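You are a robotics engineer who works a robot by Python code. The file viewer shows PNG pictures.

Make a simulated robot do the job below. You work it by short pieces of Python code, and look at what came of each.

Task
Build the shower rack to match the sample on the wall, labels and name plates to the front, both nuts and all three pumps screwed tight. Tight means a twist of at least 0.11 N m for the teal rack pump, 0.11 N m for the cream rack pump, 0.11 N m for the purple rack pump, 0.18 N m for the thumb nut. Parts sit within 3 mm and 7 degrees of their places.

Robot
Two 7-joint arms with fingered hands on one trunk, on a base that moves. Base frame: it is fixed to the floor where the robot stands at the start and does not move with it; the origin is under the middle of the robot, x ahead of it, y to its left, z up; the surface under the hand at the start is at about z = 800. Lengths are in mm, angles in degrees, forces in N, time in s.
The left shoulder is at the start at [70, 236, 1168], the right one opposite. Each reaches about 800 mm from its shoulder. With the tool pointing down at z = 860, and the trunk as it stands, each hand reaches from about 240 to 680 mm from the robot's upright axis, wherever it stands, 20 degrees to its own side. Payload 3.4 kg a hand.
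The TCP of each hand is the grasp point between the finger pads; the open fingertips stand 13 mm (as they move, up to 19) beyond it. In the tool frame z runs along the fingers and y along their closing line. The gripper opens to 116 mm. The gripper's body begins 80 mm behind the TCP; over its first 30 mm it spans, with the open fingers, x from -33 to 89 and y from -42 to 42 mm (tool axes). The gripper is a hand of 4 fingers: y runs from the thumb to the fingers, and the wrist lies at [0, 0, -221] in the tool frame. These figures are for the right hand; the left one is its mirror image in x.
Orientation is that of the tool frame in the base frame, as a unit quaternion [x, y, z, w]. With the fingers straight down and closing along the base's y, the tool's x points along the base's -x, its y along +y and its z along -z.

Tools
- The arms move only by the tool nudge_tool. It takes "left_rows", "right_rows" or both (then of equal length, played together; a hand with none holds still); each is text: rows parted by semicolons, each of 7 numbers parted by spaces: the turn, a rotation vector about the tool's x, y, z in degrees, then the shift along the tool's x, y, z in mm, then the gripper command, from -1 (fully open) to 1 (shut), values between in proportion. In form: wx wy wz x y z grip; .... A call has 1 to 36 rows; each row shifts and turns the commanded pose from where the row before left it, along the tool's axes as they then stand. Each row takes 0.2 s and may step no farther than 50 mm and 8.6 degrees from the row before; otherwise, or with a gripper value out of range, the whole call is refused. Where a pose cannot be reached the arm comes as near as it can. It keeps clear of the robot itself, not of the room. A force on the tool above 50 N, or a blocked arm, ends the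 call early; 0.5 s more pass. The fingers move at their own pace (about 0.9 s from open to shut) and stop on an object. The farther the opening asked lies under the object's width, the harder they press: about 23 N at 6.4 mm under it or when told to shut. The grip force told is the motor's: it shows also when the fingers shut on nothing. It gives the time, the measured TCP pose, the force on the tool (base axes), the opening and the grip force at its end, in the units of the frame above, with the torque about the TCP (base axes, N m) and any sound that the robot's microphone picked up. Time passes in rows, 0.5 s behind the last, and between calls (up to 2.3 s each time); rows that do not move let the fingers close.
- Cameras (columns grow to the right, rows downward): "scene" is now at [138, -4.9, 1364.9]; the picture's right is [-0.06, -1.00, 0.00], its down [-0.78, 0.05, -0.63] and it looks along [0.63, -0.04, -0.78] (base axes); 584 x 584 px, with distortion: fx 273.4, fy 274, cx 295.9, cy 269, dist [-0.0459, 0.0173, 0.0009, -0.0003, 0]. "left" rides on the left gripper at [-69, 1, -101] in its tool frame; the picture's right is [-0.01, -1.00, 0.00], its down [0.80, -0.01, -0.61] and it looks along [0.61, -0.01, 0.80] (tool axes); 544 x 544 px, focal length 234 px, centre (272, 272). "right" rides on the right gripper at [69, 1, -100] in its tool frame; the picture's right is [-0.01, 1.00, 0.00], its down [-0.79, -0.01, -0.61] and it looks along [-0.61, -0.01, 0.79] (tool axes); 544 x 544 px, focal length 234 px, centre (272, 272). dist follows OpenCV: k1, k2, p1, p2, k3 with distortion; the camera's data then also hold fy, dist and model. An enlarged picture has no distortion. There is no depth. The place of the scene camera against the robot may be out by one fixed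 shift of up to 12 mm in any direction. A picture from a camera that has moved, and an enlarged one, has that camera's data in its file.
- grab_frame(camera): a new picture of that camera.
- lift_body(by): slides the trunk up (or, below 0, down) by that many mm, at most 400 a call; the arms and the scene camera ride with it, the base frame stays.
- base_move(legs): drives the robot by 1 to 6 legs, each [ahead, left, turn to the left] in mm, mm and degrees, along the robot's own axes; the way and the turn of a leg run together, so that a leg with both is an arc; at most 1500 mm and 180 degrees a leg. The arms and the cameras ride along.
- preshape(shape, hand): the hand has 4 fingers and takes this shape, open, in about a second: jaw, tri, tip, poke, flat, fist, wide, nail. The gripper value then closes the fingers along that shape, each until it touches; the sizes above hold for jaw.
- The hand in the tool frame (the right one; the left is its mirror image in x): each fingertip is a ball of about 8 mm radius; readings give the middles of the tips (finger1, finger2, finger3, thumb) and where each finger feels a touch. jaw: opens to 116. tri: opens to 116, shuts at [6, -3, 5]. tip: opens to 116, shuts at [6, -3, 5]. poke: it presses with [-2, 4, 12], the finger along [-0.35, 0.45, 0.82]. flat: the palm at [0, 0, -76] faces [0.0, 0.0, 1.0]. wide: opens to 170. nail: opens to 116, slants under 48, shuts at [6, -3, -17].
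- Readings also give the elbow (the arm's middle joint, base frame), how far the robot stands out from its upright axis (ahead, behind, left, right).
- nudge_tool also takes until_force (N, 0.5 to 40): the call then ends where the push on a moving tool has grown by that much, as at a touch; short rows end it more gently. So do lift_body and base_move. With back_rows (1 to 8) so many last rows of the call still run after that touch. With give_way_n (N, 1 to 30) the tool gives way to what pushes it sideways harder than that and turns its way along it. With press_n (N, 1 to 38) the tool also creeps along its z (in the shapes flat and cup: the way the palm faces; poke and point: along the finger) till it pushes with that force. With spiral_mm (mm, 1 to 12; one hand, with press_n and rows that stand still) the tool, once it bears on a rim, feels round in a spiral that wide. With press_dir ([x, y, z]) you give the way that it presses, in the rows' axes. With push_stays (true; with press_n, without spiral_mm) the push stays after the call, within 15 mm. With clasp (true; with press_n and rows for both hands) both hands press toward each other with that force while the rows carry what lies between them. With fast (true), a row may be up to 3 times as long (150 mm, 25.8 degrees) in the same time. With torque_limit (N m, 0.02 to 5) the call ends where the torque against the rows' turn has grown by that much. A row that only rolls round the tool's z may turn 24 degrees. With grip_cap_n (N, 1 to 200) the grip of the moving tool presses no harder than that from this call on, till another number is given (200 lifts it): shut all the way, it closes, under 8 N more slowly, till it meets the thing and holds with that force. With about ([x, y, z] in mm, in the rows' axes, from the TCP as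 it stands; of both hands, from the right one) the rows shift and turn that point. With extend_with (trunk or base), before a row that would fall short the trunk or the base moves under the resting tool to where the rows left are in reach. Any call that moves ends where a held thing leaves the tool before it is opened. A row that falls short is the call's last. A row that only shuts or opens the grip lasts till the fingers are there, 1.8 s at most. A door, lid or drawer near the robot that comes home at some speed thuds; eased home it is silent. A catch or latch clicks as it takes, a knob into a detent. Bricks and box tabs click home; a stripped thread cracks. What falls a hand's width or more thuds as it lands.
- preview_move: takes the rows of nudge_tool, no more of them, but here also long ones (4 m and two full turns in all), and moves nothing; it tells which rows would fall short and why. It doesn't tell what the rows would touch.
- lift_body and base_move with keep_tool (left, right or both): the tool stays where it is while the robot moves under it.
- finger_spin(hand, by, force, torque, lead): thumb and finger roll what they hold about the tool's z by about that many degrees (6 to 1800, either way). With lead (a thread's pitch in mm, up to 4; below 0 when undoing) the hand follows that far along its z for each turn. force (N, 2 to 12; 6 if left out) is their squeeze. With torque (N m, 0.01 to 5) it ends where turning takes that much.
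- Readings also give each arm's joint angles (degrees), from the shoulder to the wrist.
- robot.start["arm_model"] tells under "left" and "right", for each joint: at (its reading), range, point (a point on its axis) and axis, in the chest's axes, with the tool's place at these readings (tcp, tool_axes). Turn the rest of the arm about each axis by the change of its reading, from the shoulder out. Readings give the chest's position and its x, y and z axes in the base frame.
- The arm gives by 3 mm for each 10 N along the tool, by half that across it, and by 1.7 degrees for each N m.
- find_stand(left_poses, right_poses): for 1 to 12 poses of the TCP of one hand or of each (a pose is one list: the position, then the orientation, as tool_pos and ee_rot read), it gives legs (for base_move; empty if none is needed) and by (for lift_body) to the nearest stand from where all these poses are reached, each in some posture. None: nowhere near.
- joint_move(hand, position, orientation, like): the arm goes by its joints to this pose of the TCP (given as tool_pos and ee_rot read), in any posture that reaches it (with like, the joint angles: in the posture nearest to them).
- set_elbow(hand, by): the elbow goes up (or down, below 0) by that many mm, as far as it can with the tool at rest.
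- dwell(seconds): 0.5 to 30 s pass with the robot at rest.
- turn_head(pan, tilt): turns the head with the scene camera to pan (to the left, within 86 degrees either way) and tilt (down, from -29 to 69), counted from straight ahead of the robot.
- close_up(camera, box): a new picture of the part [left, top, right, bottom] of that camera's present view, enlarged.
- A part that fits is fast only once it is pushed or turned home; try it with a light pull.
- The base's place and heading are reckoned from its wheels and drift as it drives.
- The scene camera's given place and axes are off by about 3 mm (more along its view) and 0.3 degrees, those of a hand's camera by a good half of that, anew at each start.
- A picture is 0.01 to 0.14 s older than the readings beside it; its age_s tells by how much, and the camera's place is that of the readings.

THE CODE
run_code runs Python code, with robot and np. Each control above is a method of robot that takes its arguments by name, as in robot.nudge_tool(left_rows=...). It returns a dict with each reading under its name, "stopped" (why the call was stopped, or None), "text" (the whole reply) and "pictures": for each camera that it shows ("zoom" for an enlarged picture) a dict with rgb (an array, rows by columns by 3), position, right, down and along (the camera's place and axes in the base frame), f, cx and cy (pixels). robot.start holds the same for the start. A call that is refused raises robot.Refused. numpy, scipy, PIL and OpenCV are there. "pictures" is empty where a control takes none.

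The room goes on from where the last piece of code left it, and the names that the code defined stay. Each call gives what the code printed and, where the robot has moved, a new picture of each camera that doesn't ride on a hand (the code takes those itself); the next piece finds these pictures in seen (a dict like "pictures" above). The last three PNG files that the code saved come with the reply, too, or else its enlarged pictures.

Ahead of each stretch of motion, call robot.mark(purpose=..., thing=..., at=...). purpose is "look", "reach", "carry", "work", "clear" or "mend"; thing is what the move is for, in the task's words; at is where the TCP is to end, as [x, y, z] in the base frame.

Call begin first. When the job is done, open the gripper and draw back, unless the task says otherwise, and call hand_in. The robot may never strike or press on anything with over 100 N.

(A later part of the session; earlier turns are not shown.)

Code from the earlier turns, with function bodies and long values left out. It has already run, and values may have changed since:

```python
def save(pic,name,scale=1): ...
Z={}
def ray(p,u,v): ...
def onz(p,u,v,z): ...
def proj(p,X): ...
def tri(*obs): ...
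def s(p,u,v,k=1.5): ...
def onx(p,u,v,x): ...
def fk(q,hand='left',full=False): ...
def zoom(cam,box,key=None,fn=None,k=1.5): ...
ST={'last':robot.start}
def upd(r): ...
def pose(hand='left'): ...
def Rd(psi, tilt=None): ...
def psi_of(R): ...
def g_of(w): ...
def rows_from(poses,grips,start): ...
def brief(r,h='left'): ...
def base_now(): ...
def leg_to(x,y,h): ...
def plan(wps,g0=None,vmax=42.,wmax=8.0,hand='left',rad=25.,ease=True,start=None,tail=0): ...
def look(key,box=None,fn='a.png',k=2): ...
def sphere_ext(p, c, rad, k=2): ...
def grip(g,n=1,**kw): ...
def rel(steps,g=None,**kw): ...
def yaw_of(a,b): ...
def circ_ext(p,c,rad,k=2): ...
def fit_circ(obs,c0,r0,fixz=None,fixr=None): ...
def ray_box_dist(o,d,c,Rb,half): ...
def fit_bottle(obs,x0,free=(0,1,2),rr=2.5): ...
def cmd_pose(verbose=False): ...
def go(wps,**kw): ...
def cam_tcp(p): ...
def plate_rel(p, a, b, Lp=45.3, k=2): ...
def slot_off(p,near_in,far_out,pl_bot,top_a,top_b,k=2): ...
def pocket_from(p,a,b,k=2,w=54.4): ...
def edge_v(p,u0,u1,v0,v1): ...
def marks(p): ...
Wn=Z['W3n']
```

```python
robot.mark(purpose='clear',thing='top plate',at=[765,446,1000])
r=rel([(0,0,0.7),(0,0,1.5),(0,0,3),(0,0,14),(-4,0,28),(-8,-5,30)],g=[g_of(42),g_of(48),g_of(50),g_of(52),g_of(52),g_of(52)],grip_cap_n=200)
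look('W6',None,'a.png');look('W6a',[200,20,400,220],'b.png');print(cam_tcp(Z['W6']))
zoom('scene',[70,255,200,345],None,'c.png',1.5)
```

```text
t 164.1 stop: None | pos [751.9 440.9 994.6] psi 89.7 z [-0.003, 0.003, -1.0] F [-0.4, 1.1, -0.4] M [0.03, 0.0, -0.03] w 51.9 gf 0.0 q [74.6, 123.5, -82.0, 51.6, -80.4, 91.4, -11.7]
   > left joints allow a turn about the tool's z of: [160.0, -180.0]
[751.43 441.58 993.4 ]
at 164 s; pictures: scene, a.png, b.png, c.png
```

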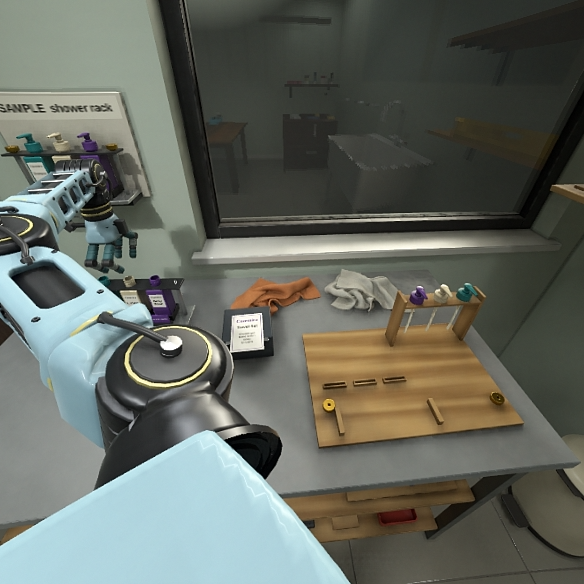

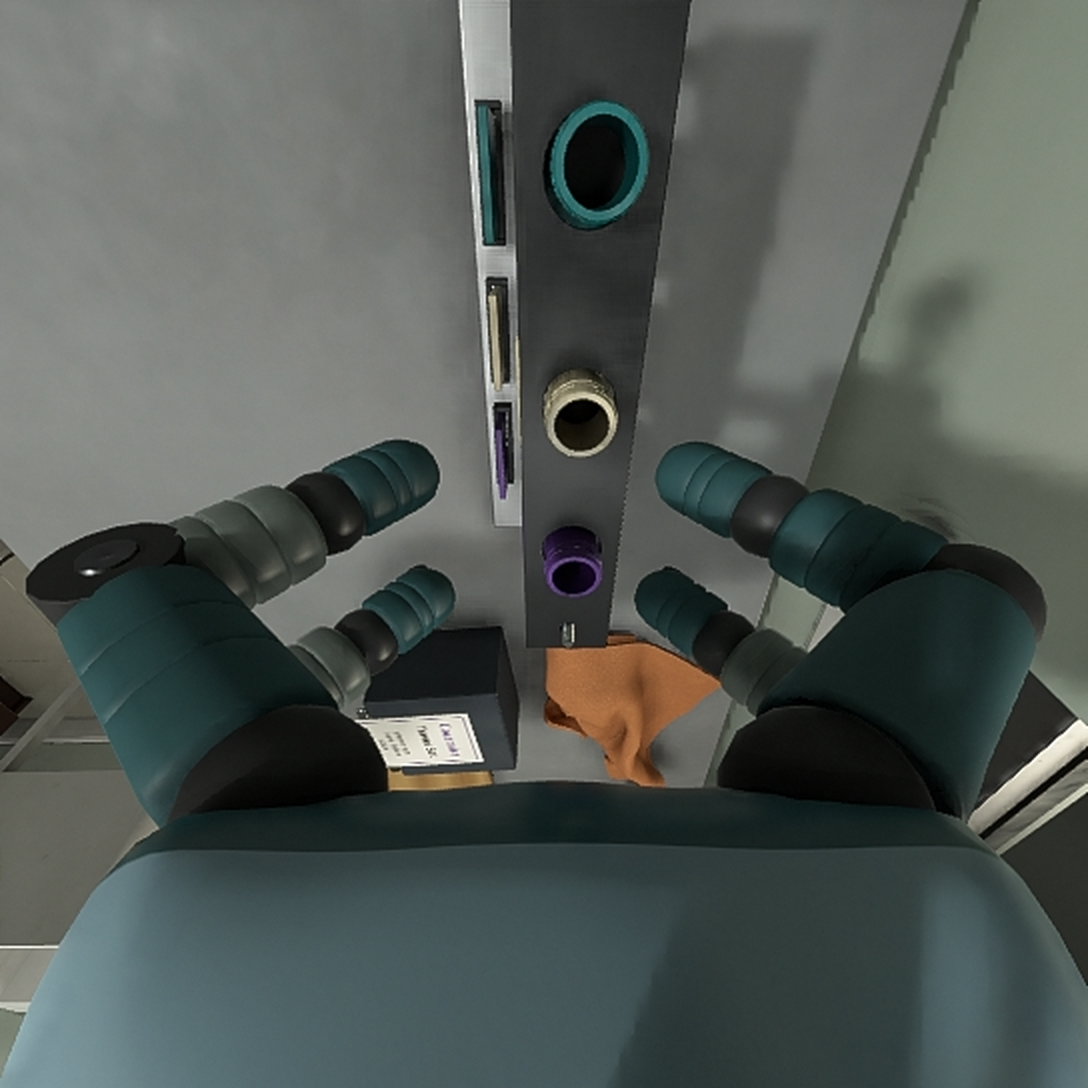

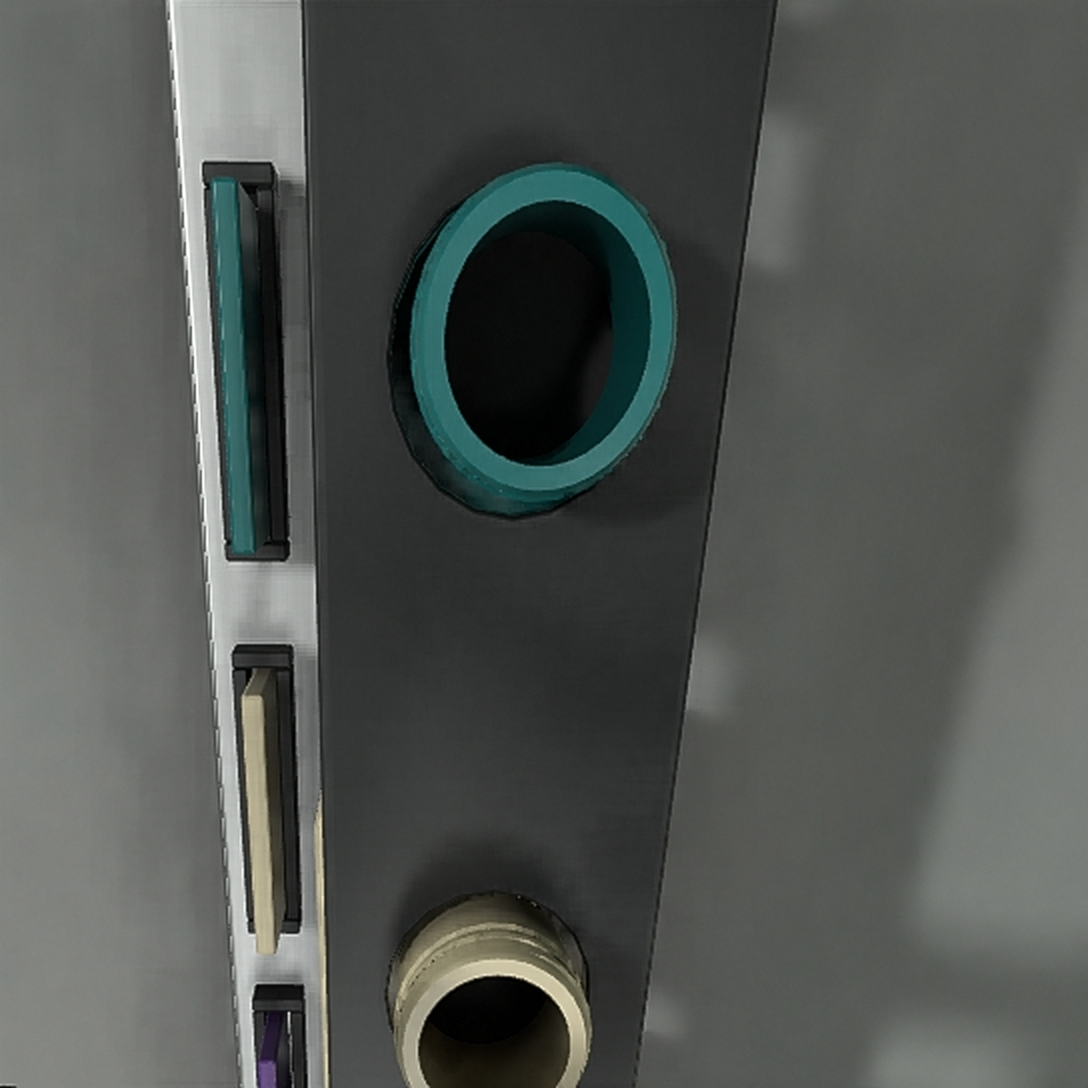

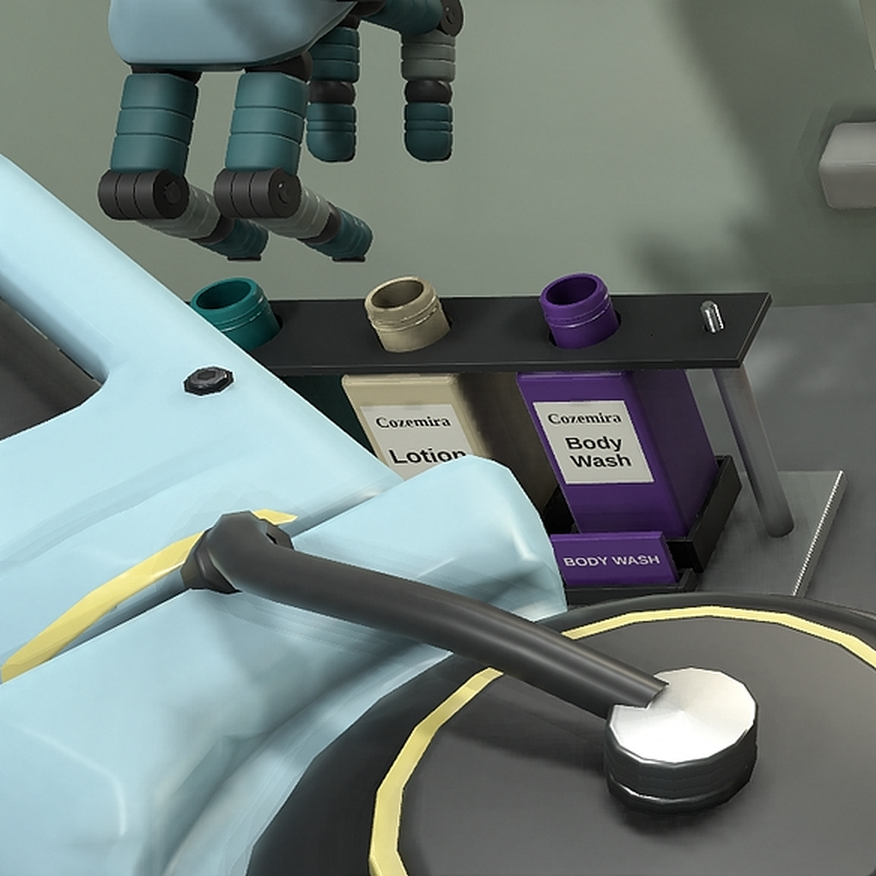

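```python
robot.mark(purpose='reach',thing='thumb nut',at=[479.4,-56.3,900])
r=upd(robot.preshape(shape='tip',hand='left'));ST['g']=-1.;print(r['left_fingertips'])
r=go([([690,330,1000],70,80),([560,60,985],-10,45),([490,-45,930],-60,40)],rad=40,tail=1)
print(r['left_fingertips'])
look('N1',None,'a.png');print(cam_tcp(Z['N1']))
zoom('scene',[70,255,200,345],None,'c.png',1.5)
```

```text
[[-19.0, 64.6, 4.8], [18.9, 64.3, 4.8], [18.9, -63.4, 5.5], [-18.0, -64.7, 4.5]]
t 169.8 stop: None | pos [489.8 -44.2 928. ] psi -60.0 z [-0.005, -0.001, -1.0] F [0.1, 0.6, 0.2] M [0.01, 0.0, -0.02] w 40.9 gf 0.0 q [72.9, 93.6, -77.4, 141.0, -92.7, 86.1, -42.6]
   > left joints allow a turn about the tool's z of: [130.0, -210.0]
[[-18.8, 27.3, 4.0], [18.7, 29.2, 4.5], [18.7, -27.0, 4.5], [-18.9, -27.7, 5.6]]
[489.72 -44.43 926.61]
at 170 s; pictures: scene, a.png, c.png
```

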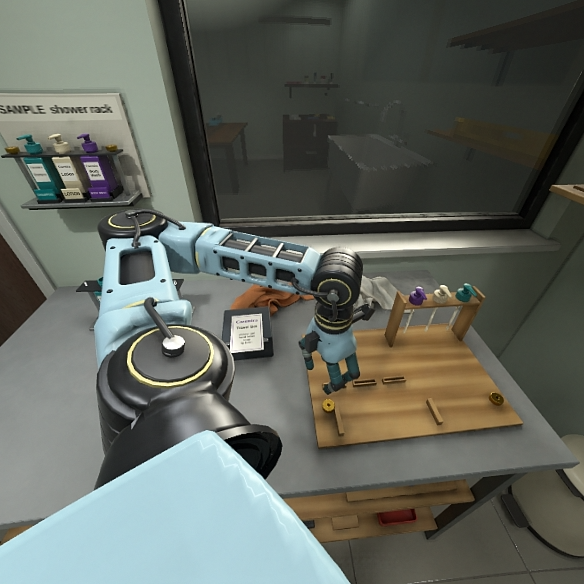

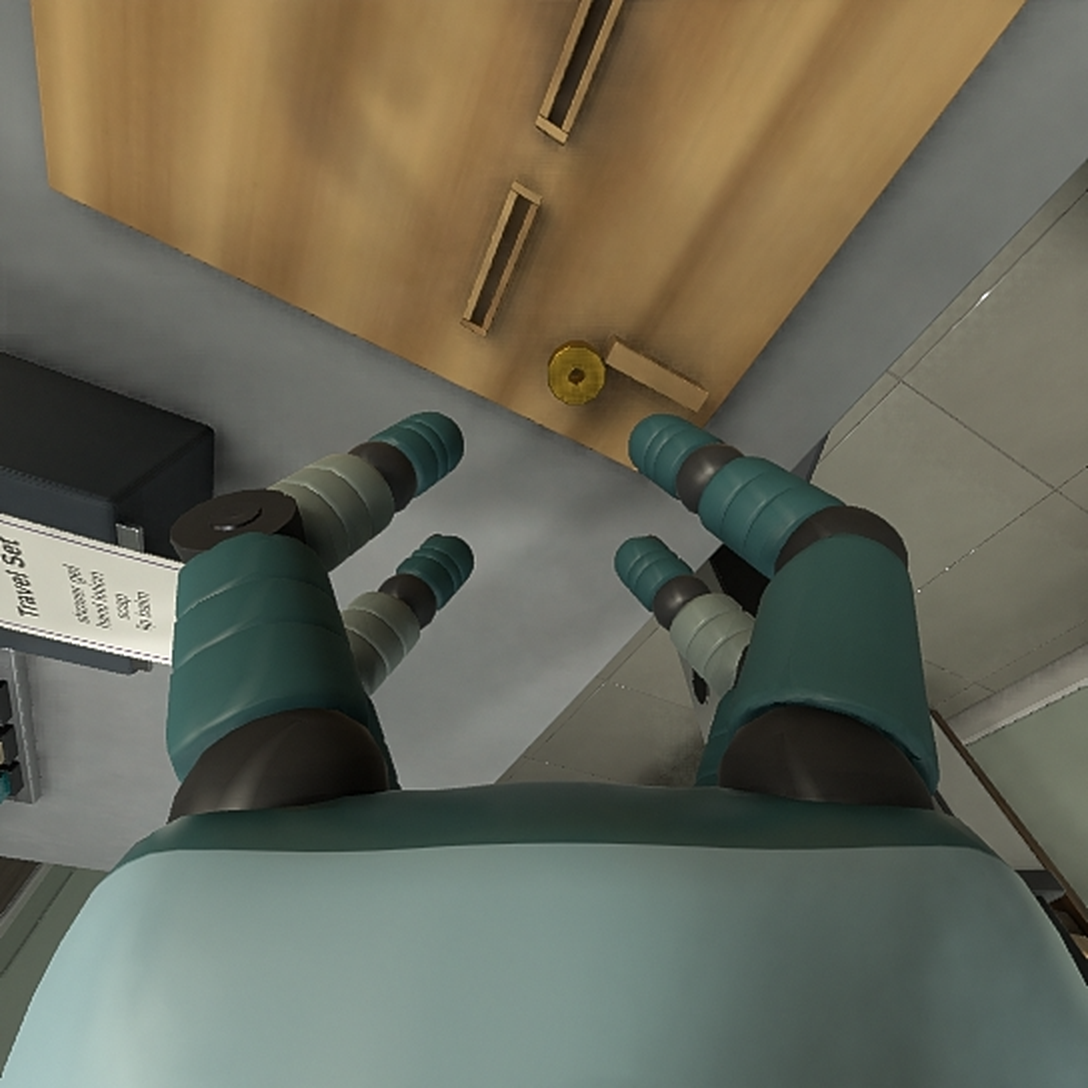

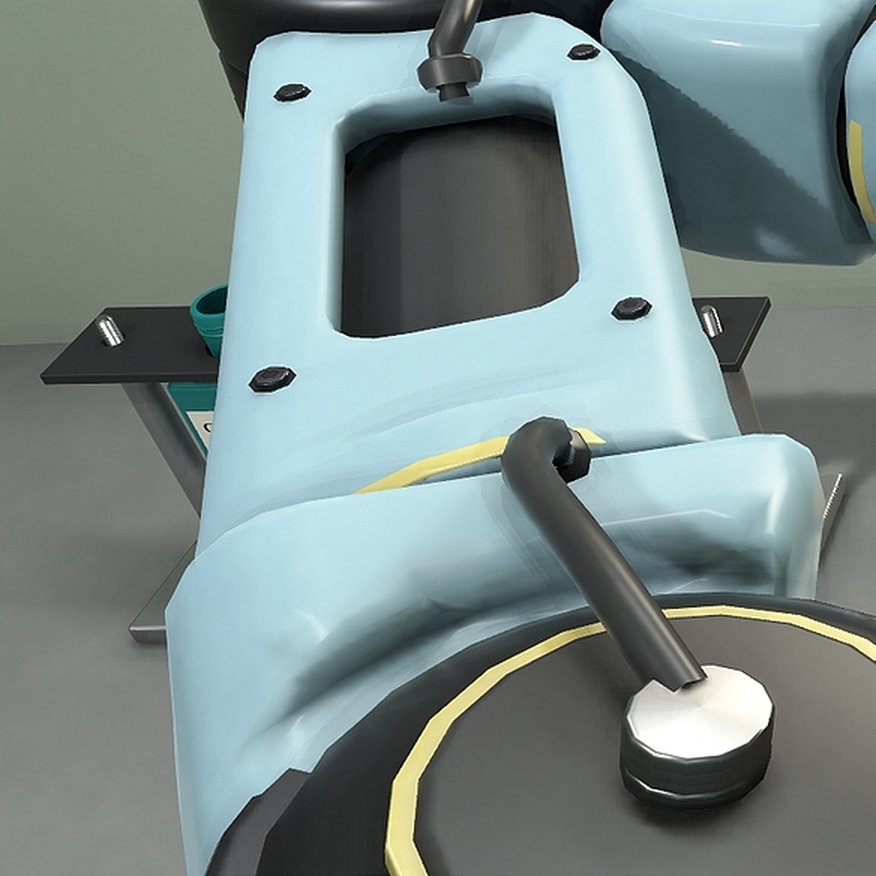

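```python
p=zoom('left',[262,155,362,215],'N1a','a.png',2)
print(Z['N1a']['f'],Z['N1a']['rgb'].shape)
Bt=Z['B3'];print('from B3',fit_circ([(Bt,(917,1057,285,409),2)],[479,-56,824],13,fixz=823.5))
print('bar',[onz(*s(Z['P1f'],u,v,2),820) for u,v in [(124,127),(329,127),(338,178),(143,177)]])
print('nut P1f',fit_circ([(Z['P1f'],(289,408,None,139),2)],[479,-56,824],13,fixz=823.5))
zoom('scene',[315,392,345,422],None,'b.png',1.5)
zoom('scene',[483,384,513,414],None,'c.png',1.5)
```

```text
1270.0 (544, 544, 3)
from B3 (array([477.82, -56.69, 823.5 ]), 12.49, array([ 0.29, -0.29, -0.3 ,  0.33]))
bar [array([422.5 , -70.26, 820.  ]), array([472.78, -66.99, 820.  ]), array([472.99, -76.85, 820.  ]), array([422.76, -79.92, 820.  ])]
nut P1f (array([480.97, -55.88, 823.5 ]), 13.0, array([ 0., -0.,  0.]))
at 170 s; pictures: a.png, b.png, c.png
```

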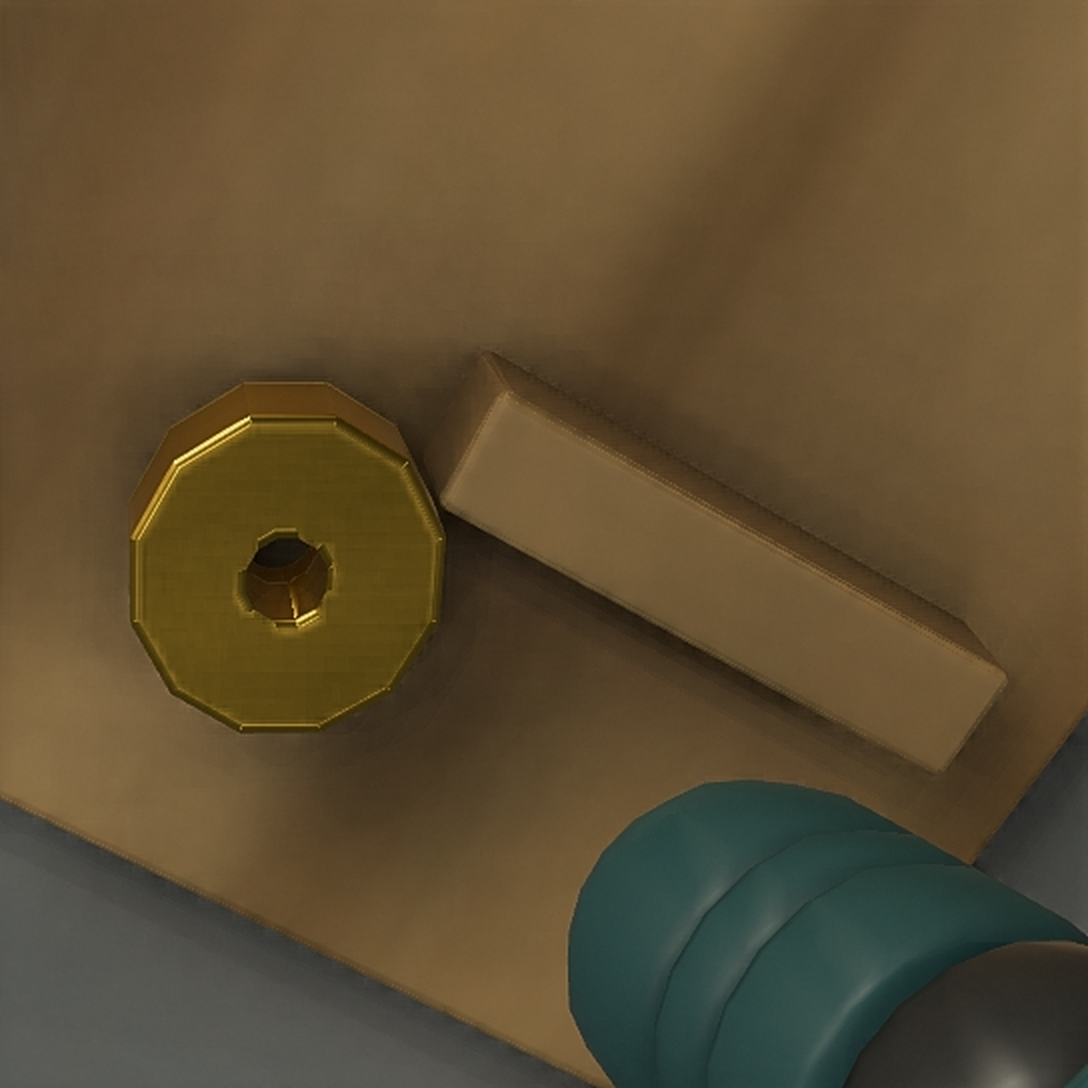

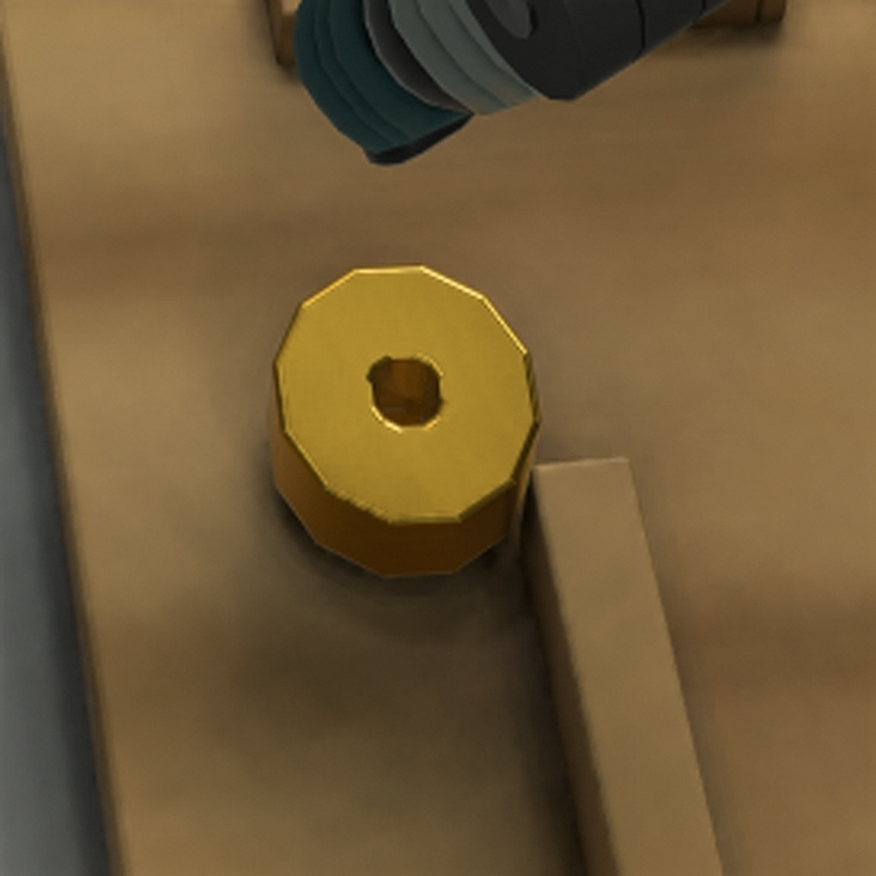

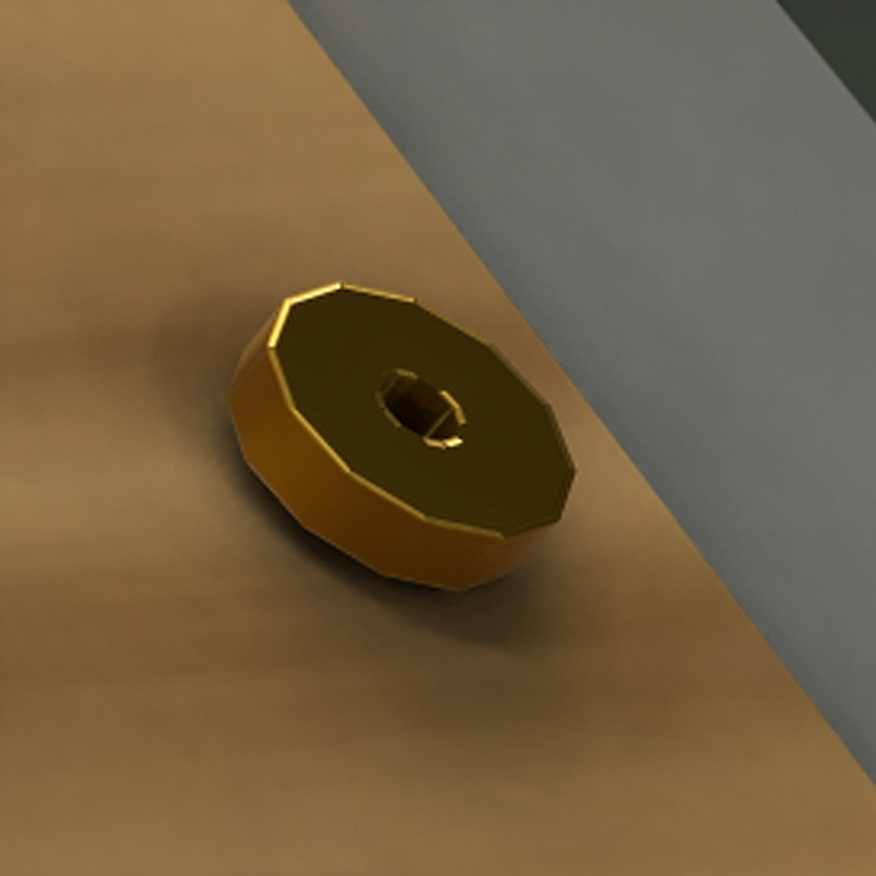

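```python
Na=Z['N1a'];c=fit_circ([(Na,(131,444,414,732),2)],[479,-56,824],13,fixz=823.5);print(c)
c=c[0]
robot.mark(purpose='reach',thing='thumb nut',at=[c[0],c[1],824])
r=go([([c[0],c[1],870],-40,16),([c[0],c[1],841],-40,14)],vmax=22,rad=15,tail=1)
print(r['left_fingertips'])
look('N2',[180,150,370,340],'a.png');print(cam_tcp(Z['N2']))
```

```text
(array([479.23, -55.4 , 823.5 ]), 12.39, array([-0.02,  0.02,  0.02, -0.02]))
t 171.8 stop: None | pos [479.9 -55.2 839.3] psi -39.9 z [-0.002, 0.001, -1.0] F [-0.1, 0.6, 0.4] M [-0.02, -0.01, 0.01] w 13.2 gf 0.0 q [61.8, 86.0, -85.6, 136.2, -108.9, 75.2, -17.5]
   > left joints allow a turn about the tool's z of: [150.0, -190.0]
[[-18.8, 15.8, 4.7], [19.2, 14.8, 5.3], [18.7, -14.9, 5.0], [-18.5, -14.3, 5.2]]
[479.16 -55.25 839.43]
at 172 s; pictures: scene, a.png
```

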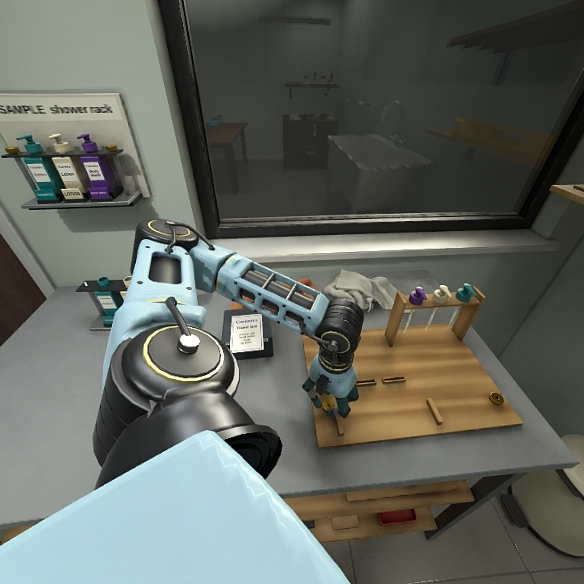

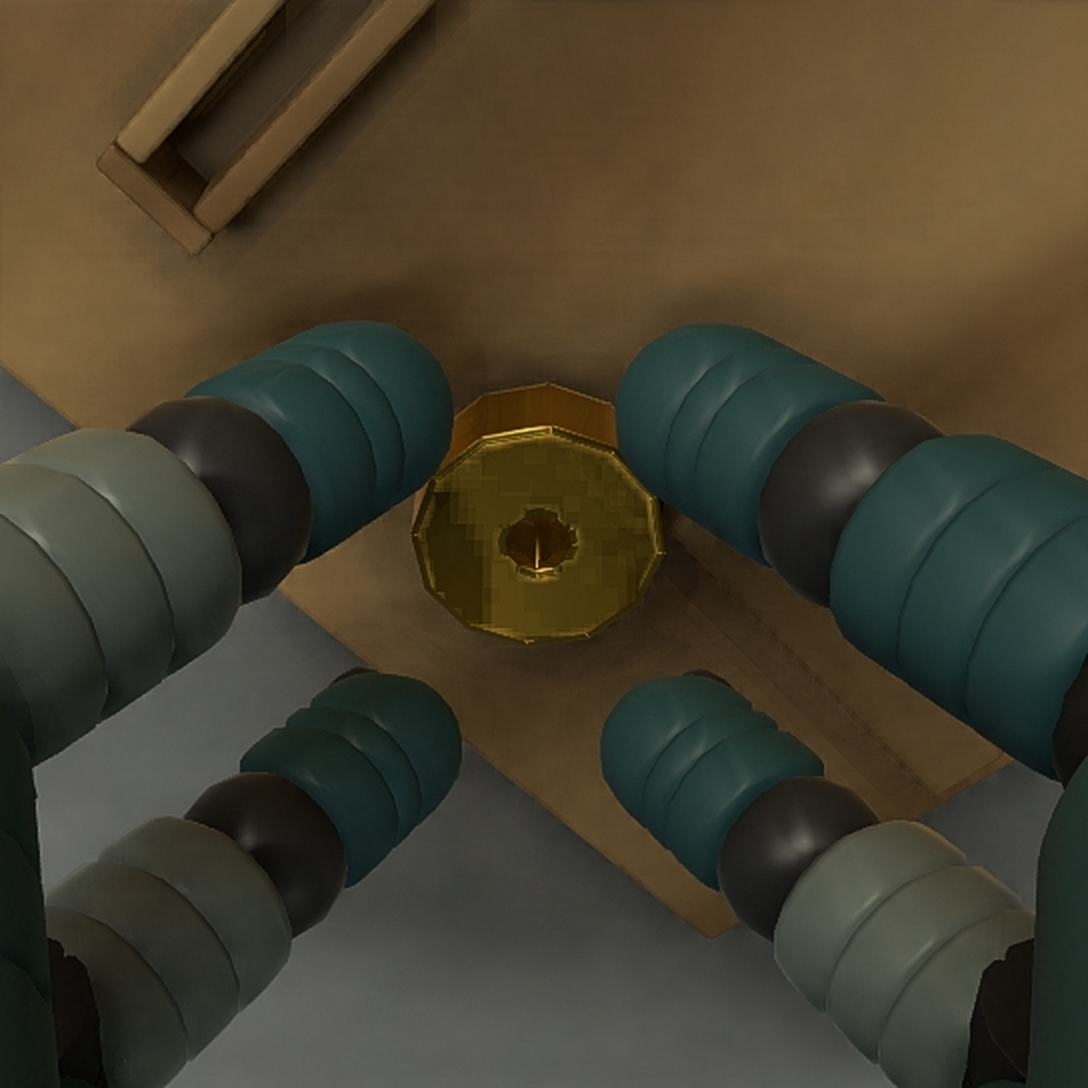

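```python
N2=Z['N2'];T=cam_tcp(N2);c=fit_circ([(N2,(412,665,425,644),2)],[479,-56,824],13,fixr=13.0);d=c[0]-T;print(c,d)
d0=fit_circ([(N2,(412,665,425,644),2)],[479,-56,824],13,fixz=823.5);print(d0,d0[0]-T)
dx,dy=np.clip((d[:2]+(d0[0]-T)[:2])/2,-2,2)
dz=824.3-T[2]
r=rel([(dx*.5,dy*.5,dz*.3),(dx*.2,dy*.2,dz*.3),(0,0,dz*.25),(0,0,dz*.15)],until_force=3)
r=grip(1.0);print(r['left_fingertips'])
look('N3',[180,150,370,340],'a.png');print(cam_tcp(Z['N3']))
```

```text
(array([477.16, -54.87, 820.55]), 13.0, array([ 0.01, -0.01, -0.01,  0.01])) [ -2.     0.38 -18.88]
(array([478.53, -55.96, 823.5 ]), 12.68, array([ 0.01, -0.01, -0.01,  0.01])) [ -0.63  -0.71 -15.93]
t 173.0 stop: None | pos [478.1 -55.6 824.5] psi -40.0 z [-0.002, 0.001, -1.0] F [0.3, -0.4, -0.4] M [-0.01, -0.01, 0.0] w 13.2 gf 0.0 q [60.2, 84.8, -86.7, 135.0, -111.2, 73.5, -16.9]
   > left joints allow a turn about the tool's z of: [150.0, -190.0]
t 174.3 stop: None | pos [478.1 -55.4 824.2] psi -40.0 z [0.0, 0.0, -1.0] F [0.0, 0.4, 0.0] M [0.03, 0.02, 0.03] w 0.0 gf 16.1 q [60.1, 84.7, -86.7, 134.9, -111.2, 73.5, -16.8]
   > left_mean force: [0.07, 0.19, 0.18]
   > right_mean force: [0.15, 0.01, -0.02]
   > left joints allow a turn about the tool's z of: [150.0, -190.0]
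[[-19.1, 5.7, 3.0], [19.6, 4.4, 2.8], [18.7, -3.1, 3.3], [-18.4, -3.5, 3.5]]
[478.33 -56.61 824.7 ]
at 174 s; pictures: scene, a.png
```

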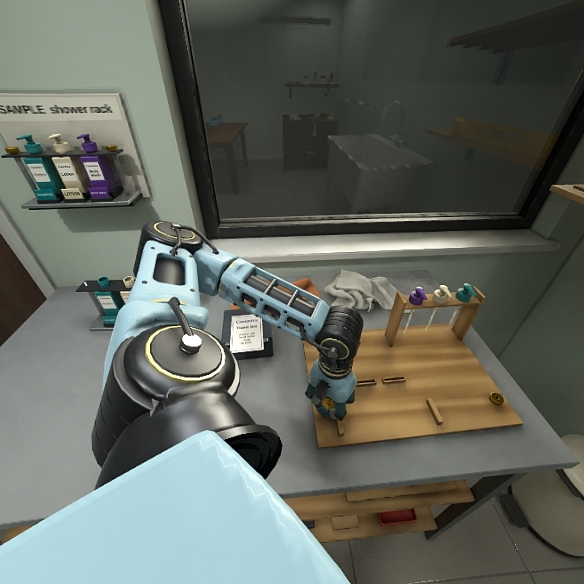

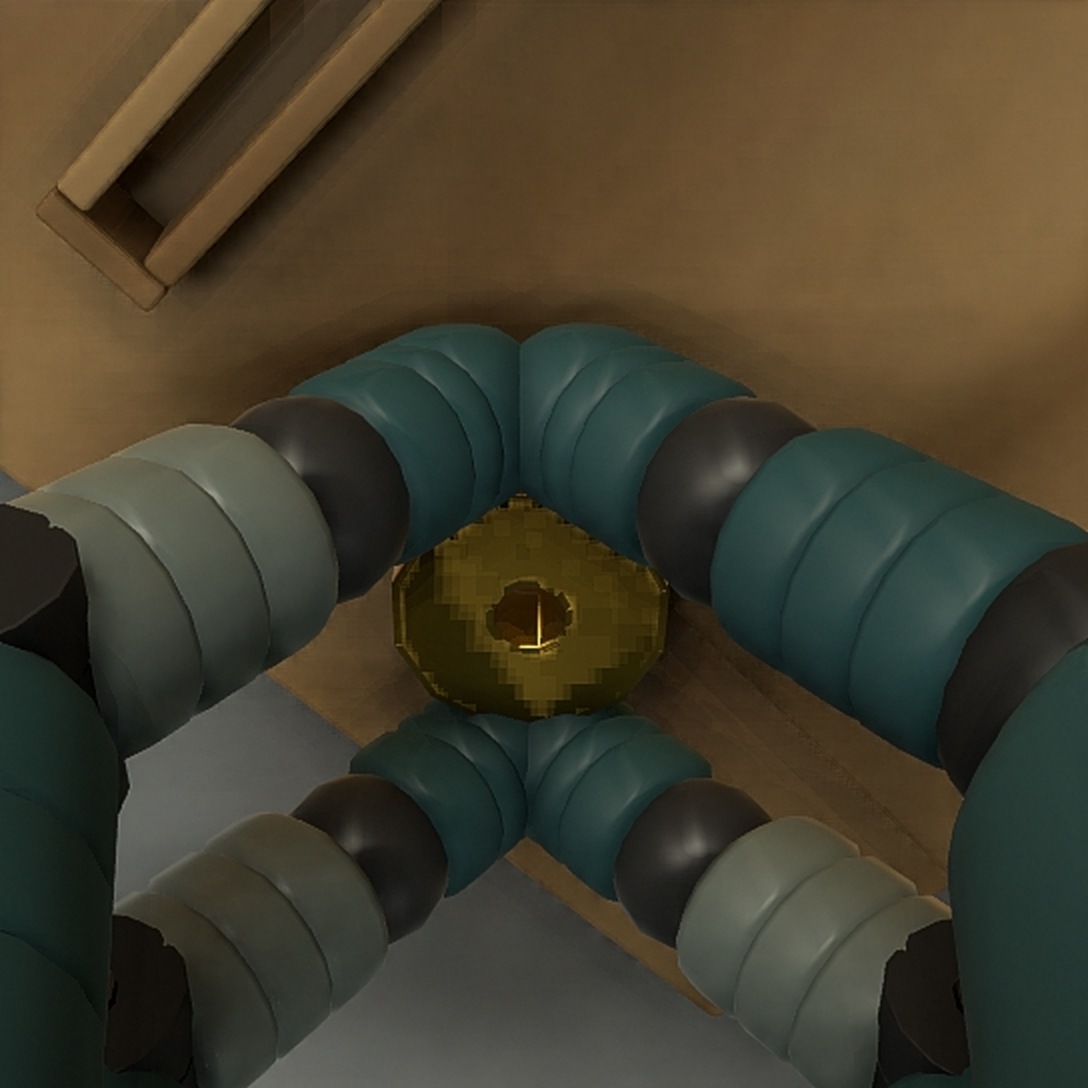

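```python
N3=Z['N3'];c=fit_circ([(N3,(391,669,None,721),2)],[479,-56,824],13,fixz=823.);print(c,onz(*s(N3,531,617,2),823))
nut=np.array([478.9,-55.6])
def tcp_for(c,psi,pair):
    # pair=+1: far pair (tool x=+19) on c ; -1: near pair
    return np.array(c[:2])+pair*19*np.array([np.cos(np.radians(psi)),np.sin(np.radians(psi))])
t=tcp_for(nut,80,1)
robot.mark(purpose='mend',thing='thumb nut',at=[t[0],t[1],824])
r=rel([(0,0,0),(0,0,8)],g=g_of(15))
Pc,Rc=cmd_pose()
r=go([([Pc[0],Pc[1],846],-36,16),([t[0],t[1],848],75,34),([t[0],t[1],840],80,34)],start=(Pc,Rc),rad=10,wmax=8.5,tail=1)
look('N4',[180,170,370,360],'a.png');print(cam_tcp(Z['N4']))
```

```text
(array([478.68, -57.12, 823.  ]), 12.72, array([-0.,  0., -0.])) [478.23 -56.87 823.  ]
t 175.8 stop: None | pos [478.3 -56.4 832.4] psi -40.0 z [0.0, 0.0, -1.0] F [0.6, 0.4, 0.1] M [0.05, -0.02, -0.02] w 15.6 gf 0.0 q [60.8, 85.1, -85.9, 135.6, -110.1, 74.5, -16.9]
   > left joints allow a turn about the tool's z of: [150.0, -190.0]
t 179.5 stop: None | pos [482.7 -37.1 839.9] psi 79.7 z [-0.004, -0.001, -1.0] F [-0.2, -0.2, -0.3] M [-0.03, 0.01, 0.03] w 32.6 gf 0.1 q [55.6, 90.8, -80.8, 138.7, -109.1, 73.1, 100.3]
   > left joints allow a turn about the tool's z of: [270.0, -70.0]
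[482.03 -37.05 838.12]
at 179 s; pictures: scene, a.png
```

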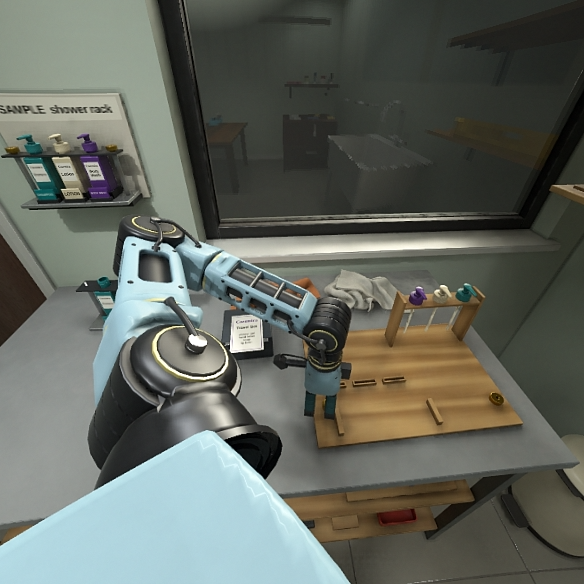

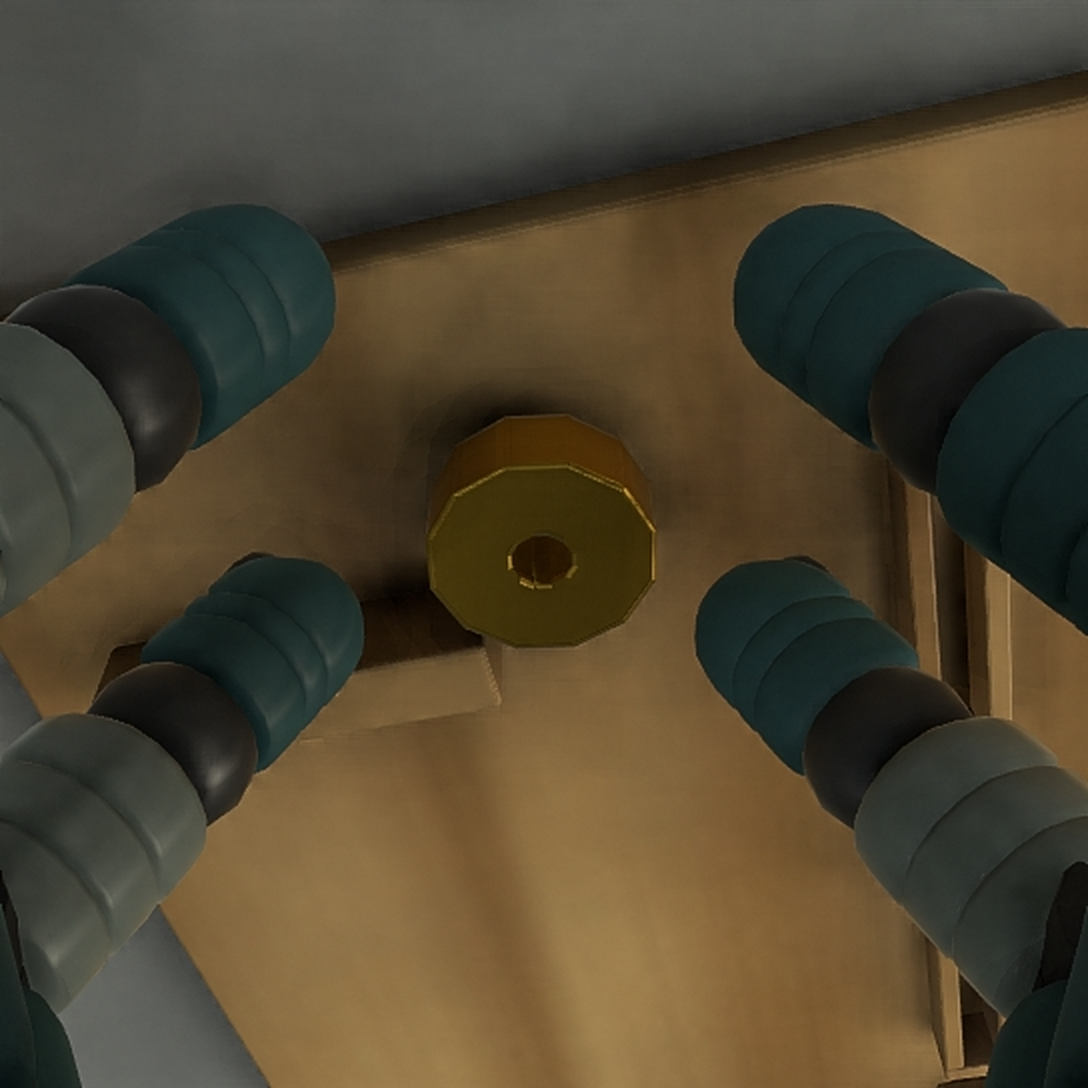

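```python
N4=Z['N4'];T=cam_tcp(N4);R=pose()[1]
c=fit_circ([(N4,(428,656,463,647),2)],[479,-56,824],12.5,fixr=12.55);print(c,R.inv().apply(c[0]-T))
c2=fit_circ([(N4,(428,656,463,647),2)],[479,-56,824],12.5,fixz=823.);print(c2,R.inv().apply(c2[0]-T))
cc=(c[0]+c2[0])/2;d=cc-(T+R.apply([19,0,0]));print(d)
dx,dy=np.clip(d[:2],-3,3);dz=d[2]+0.7
robot.mark(purpose='reach',thing='thumb nut',at=[T[0]+dx,T[1]+dy,824])
r=rel([(dx*.5,dy*.5,dz*.3),(dx*.3,dy*.3,dz*.3),(0,0,dz*.25),(0,0,dz*.15)],until_force=3)
look('N5',[180,170,370,360],'b.png')
r=grip(1.0);print(r['left_fingertips'])
look('N6',[180,170,370,360],'a.png');print(cam_tcp(Z['N6']))
```

```text
(array([480.36, -55.44, 819.9 ]), 12.55, array([-0.01,  0.01,  0.01, -0.01])) [18.35 -1.72 18.25]
(array([480.71, -53.18, 823.  ]), 12.22, array([-0.01,  0.01,  0.01, -0.01])) [16.07 -1.65 15.14]
[  1.91   1.44 -16.7 ]
t 180.7 stop: None | pos [484.3 -35.8 823.3] psi 79.6 z [-0.004, -0.001, -1.0] F [-0.5, 0.1, -0.1] M [0.0, 0.0, 0.03] w 32.5 gf 0.0 q [53.8, 89.6, -82.2, 136.8, -111.7, 71.0, 100.4]
   > left joints allow a turn about the tool's z of: [270.0, -70.0]
t 181.9 stop: None | pos [484.4 -35.8 823.6] psi 79.6 z [-0.002, -0.001, -1.0] F [-0.2, 0.2, 1.3] M [0.03, 0.0, -0.02] w 3.2 gf 1.0 q [53.8, 89.6, -82.1, 136.9, -111.7, 71.0, 100.5]
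   > left_mean force: [0.14, -0.06, 0.49]
   > left_touch: [-, [19.4, 12.1, 5.3], [17.8, -12.1, 5.5], [-16.5, -3.7, 11.5]]
   > right_mean force: [-0.05, -0.16, 0.06]
   > left joints allow a turn about the tool's z of: [270.0, -70.0]
[[-19.5, 10.6, 5.3], [18.5, 20.1, 5.6], [18.7, -18.7, 4.7], [-19.3, -5.3, 5.1]]
[484.51 -35.76 823.7 ]
at 182 s; pictures: scene, b.png, a.png
```

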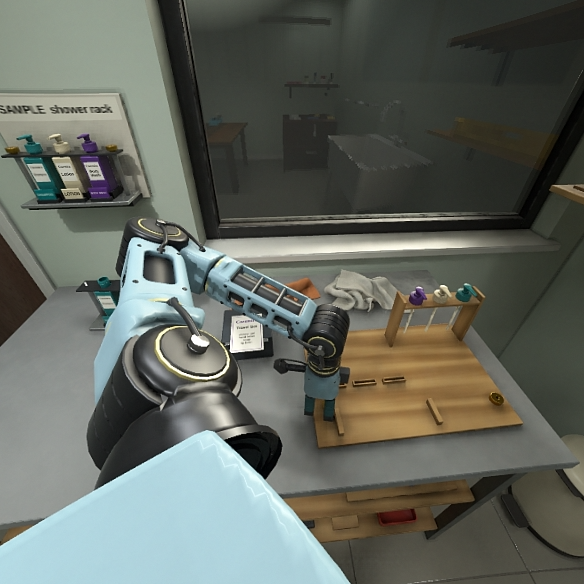

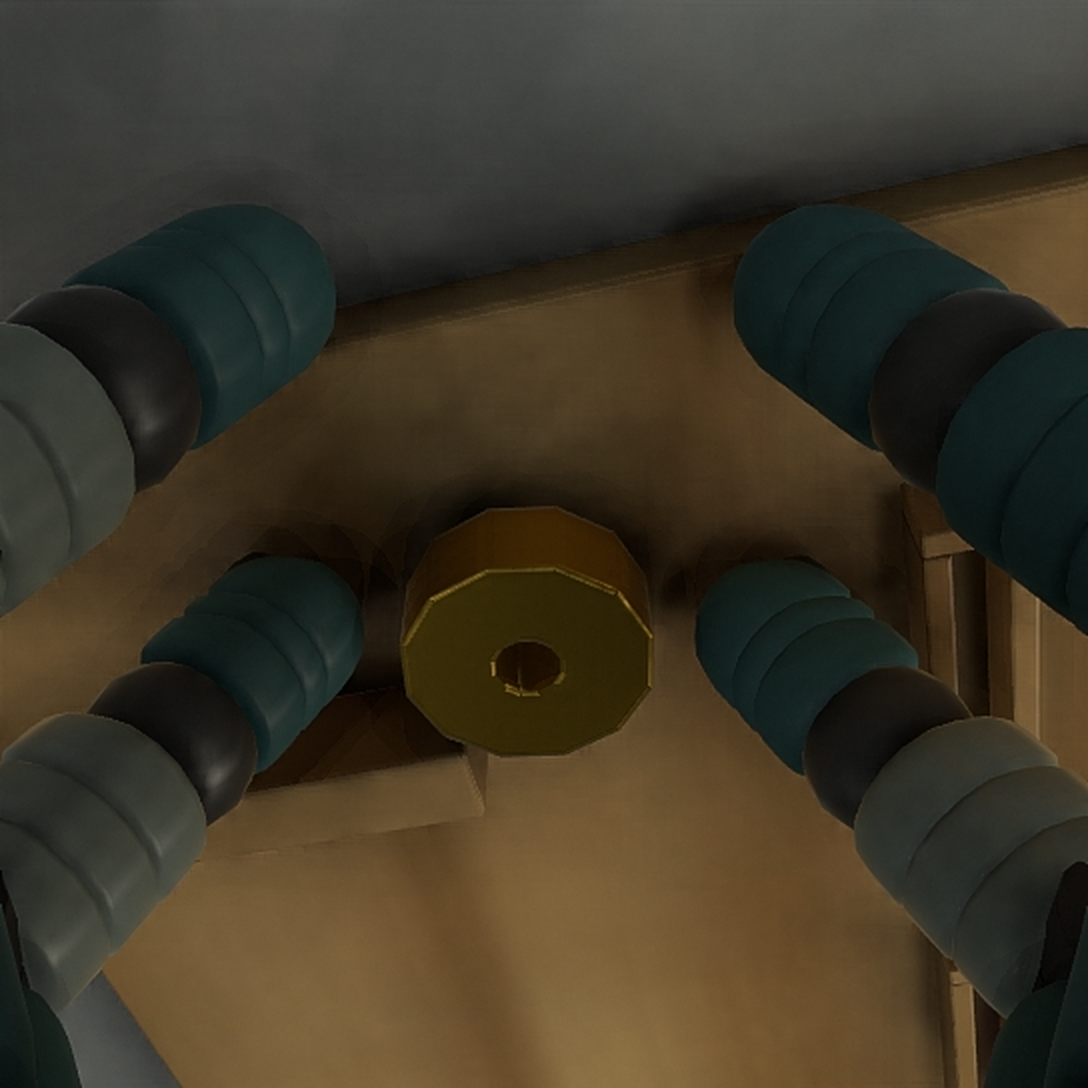

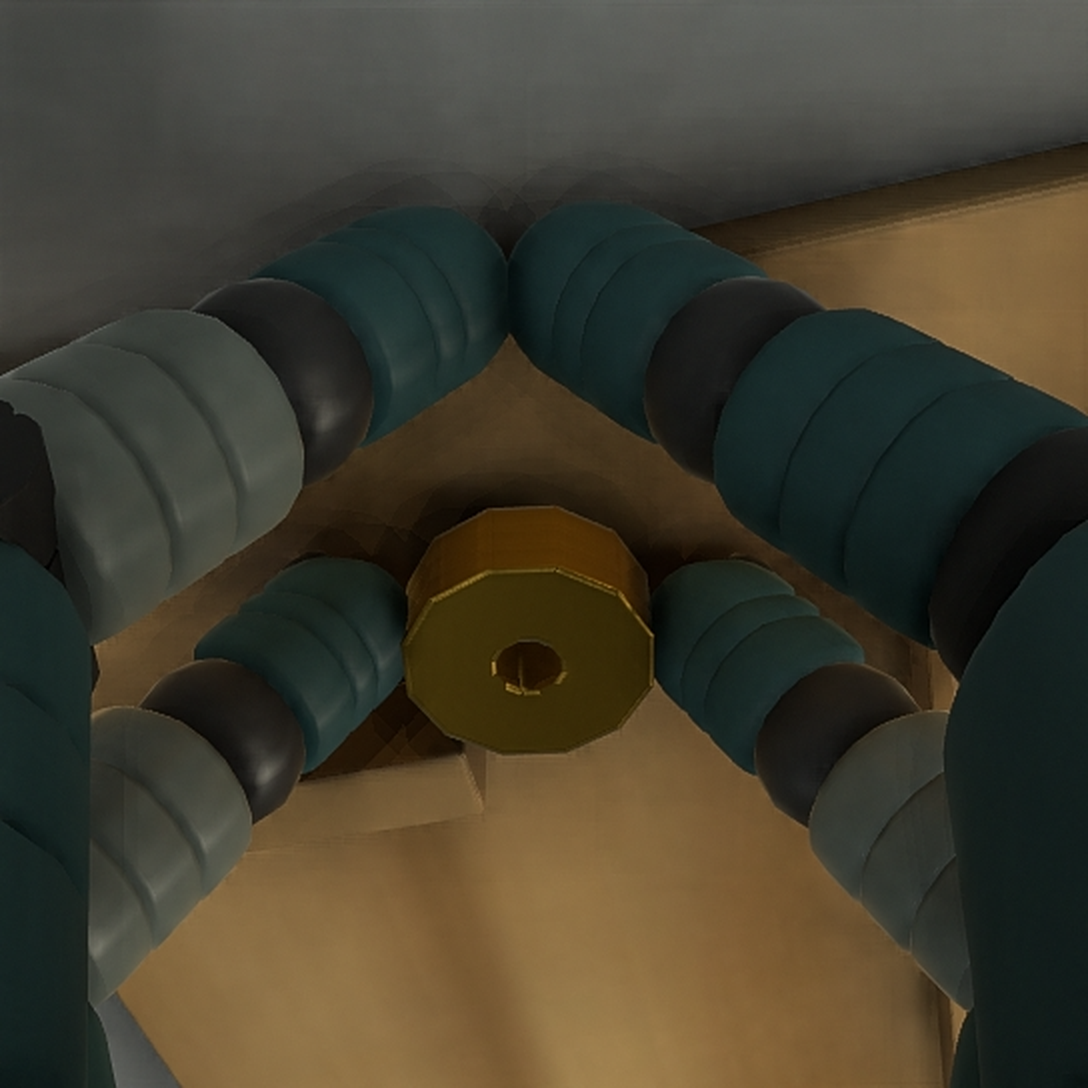

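```python
r=rel([(0,0,0.6),(0,0,0),(0,0,0)],g=1.0);print(r['left_fingertips'])
look('N7',[180,170,370,360],'a.png')
```

```text
t 182.7 stop: None | pos [484.2 -35.8 823.3] psi 79.6 z [-0.004, -0.001, -1.0] F [0.0, -0.2, -0.1] M [-0.01, 0.02, 0.0] w 2.3 gf 23.2 q [53.7, 89.6, -82.2, 136.8, -111.7, 70.9, 100.5]
   > left_mean force: [-0.15, -0.13, -0.32]
   > left_touch: [-, [19.2, 13.1, 4.1], [18.3, -11.7, 4.4], -]
   > right_mean force: [0.04, -0.09, -0.13]
   > left joints allow a turn about the tool's z of: [270.0, -70.0]
[[-19.4, 8.1, 5.3], [18.8, 17.4, 4.4], [19.1, -17.7, 4.3], [-19.4, -1.7, 3.9]]
at 183 s; pictures: scene, a.png
```

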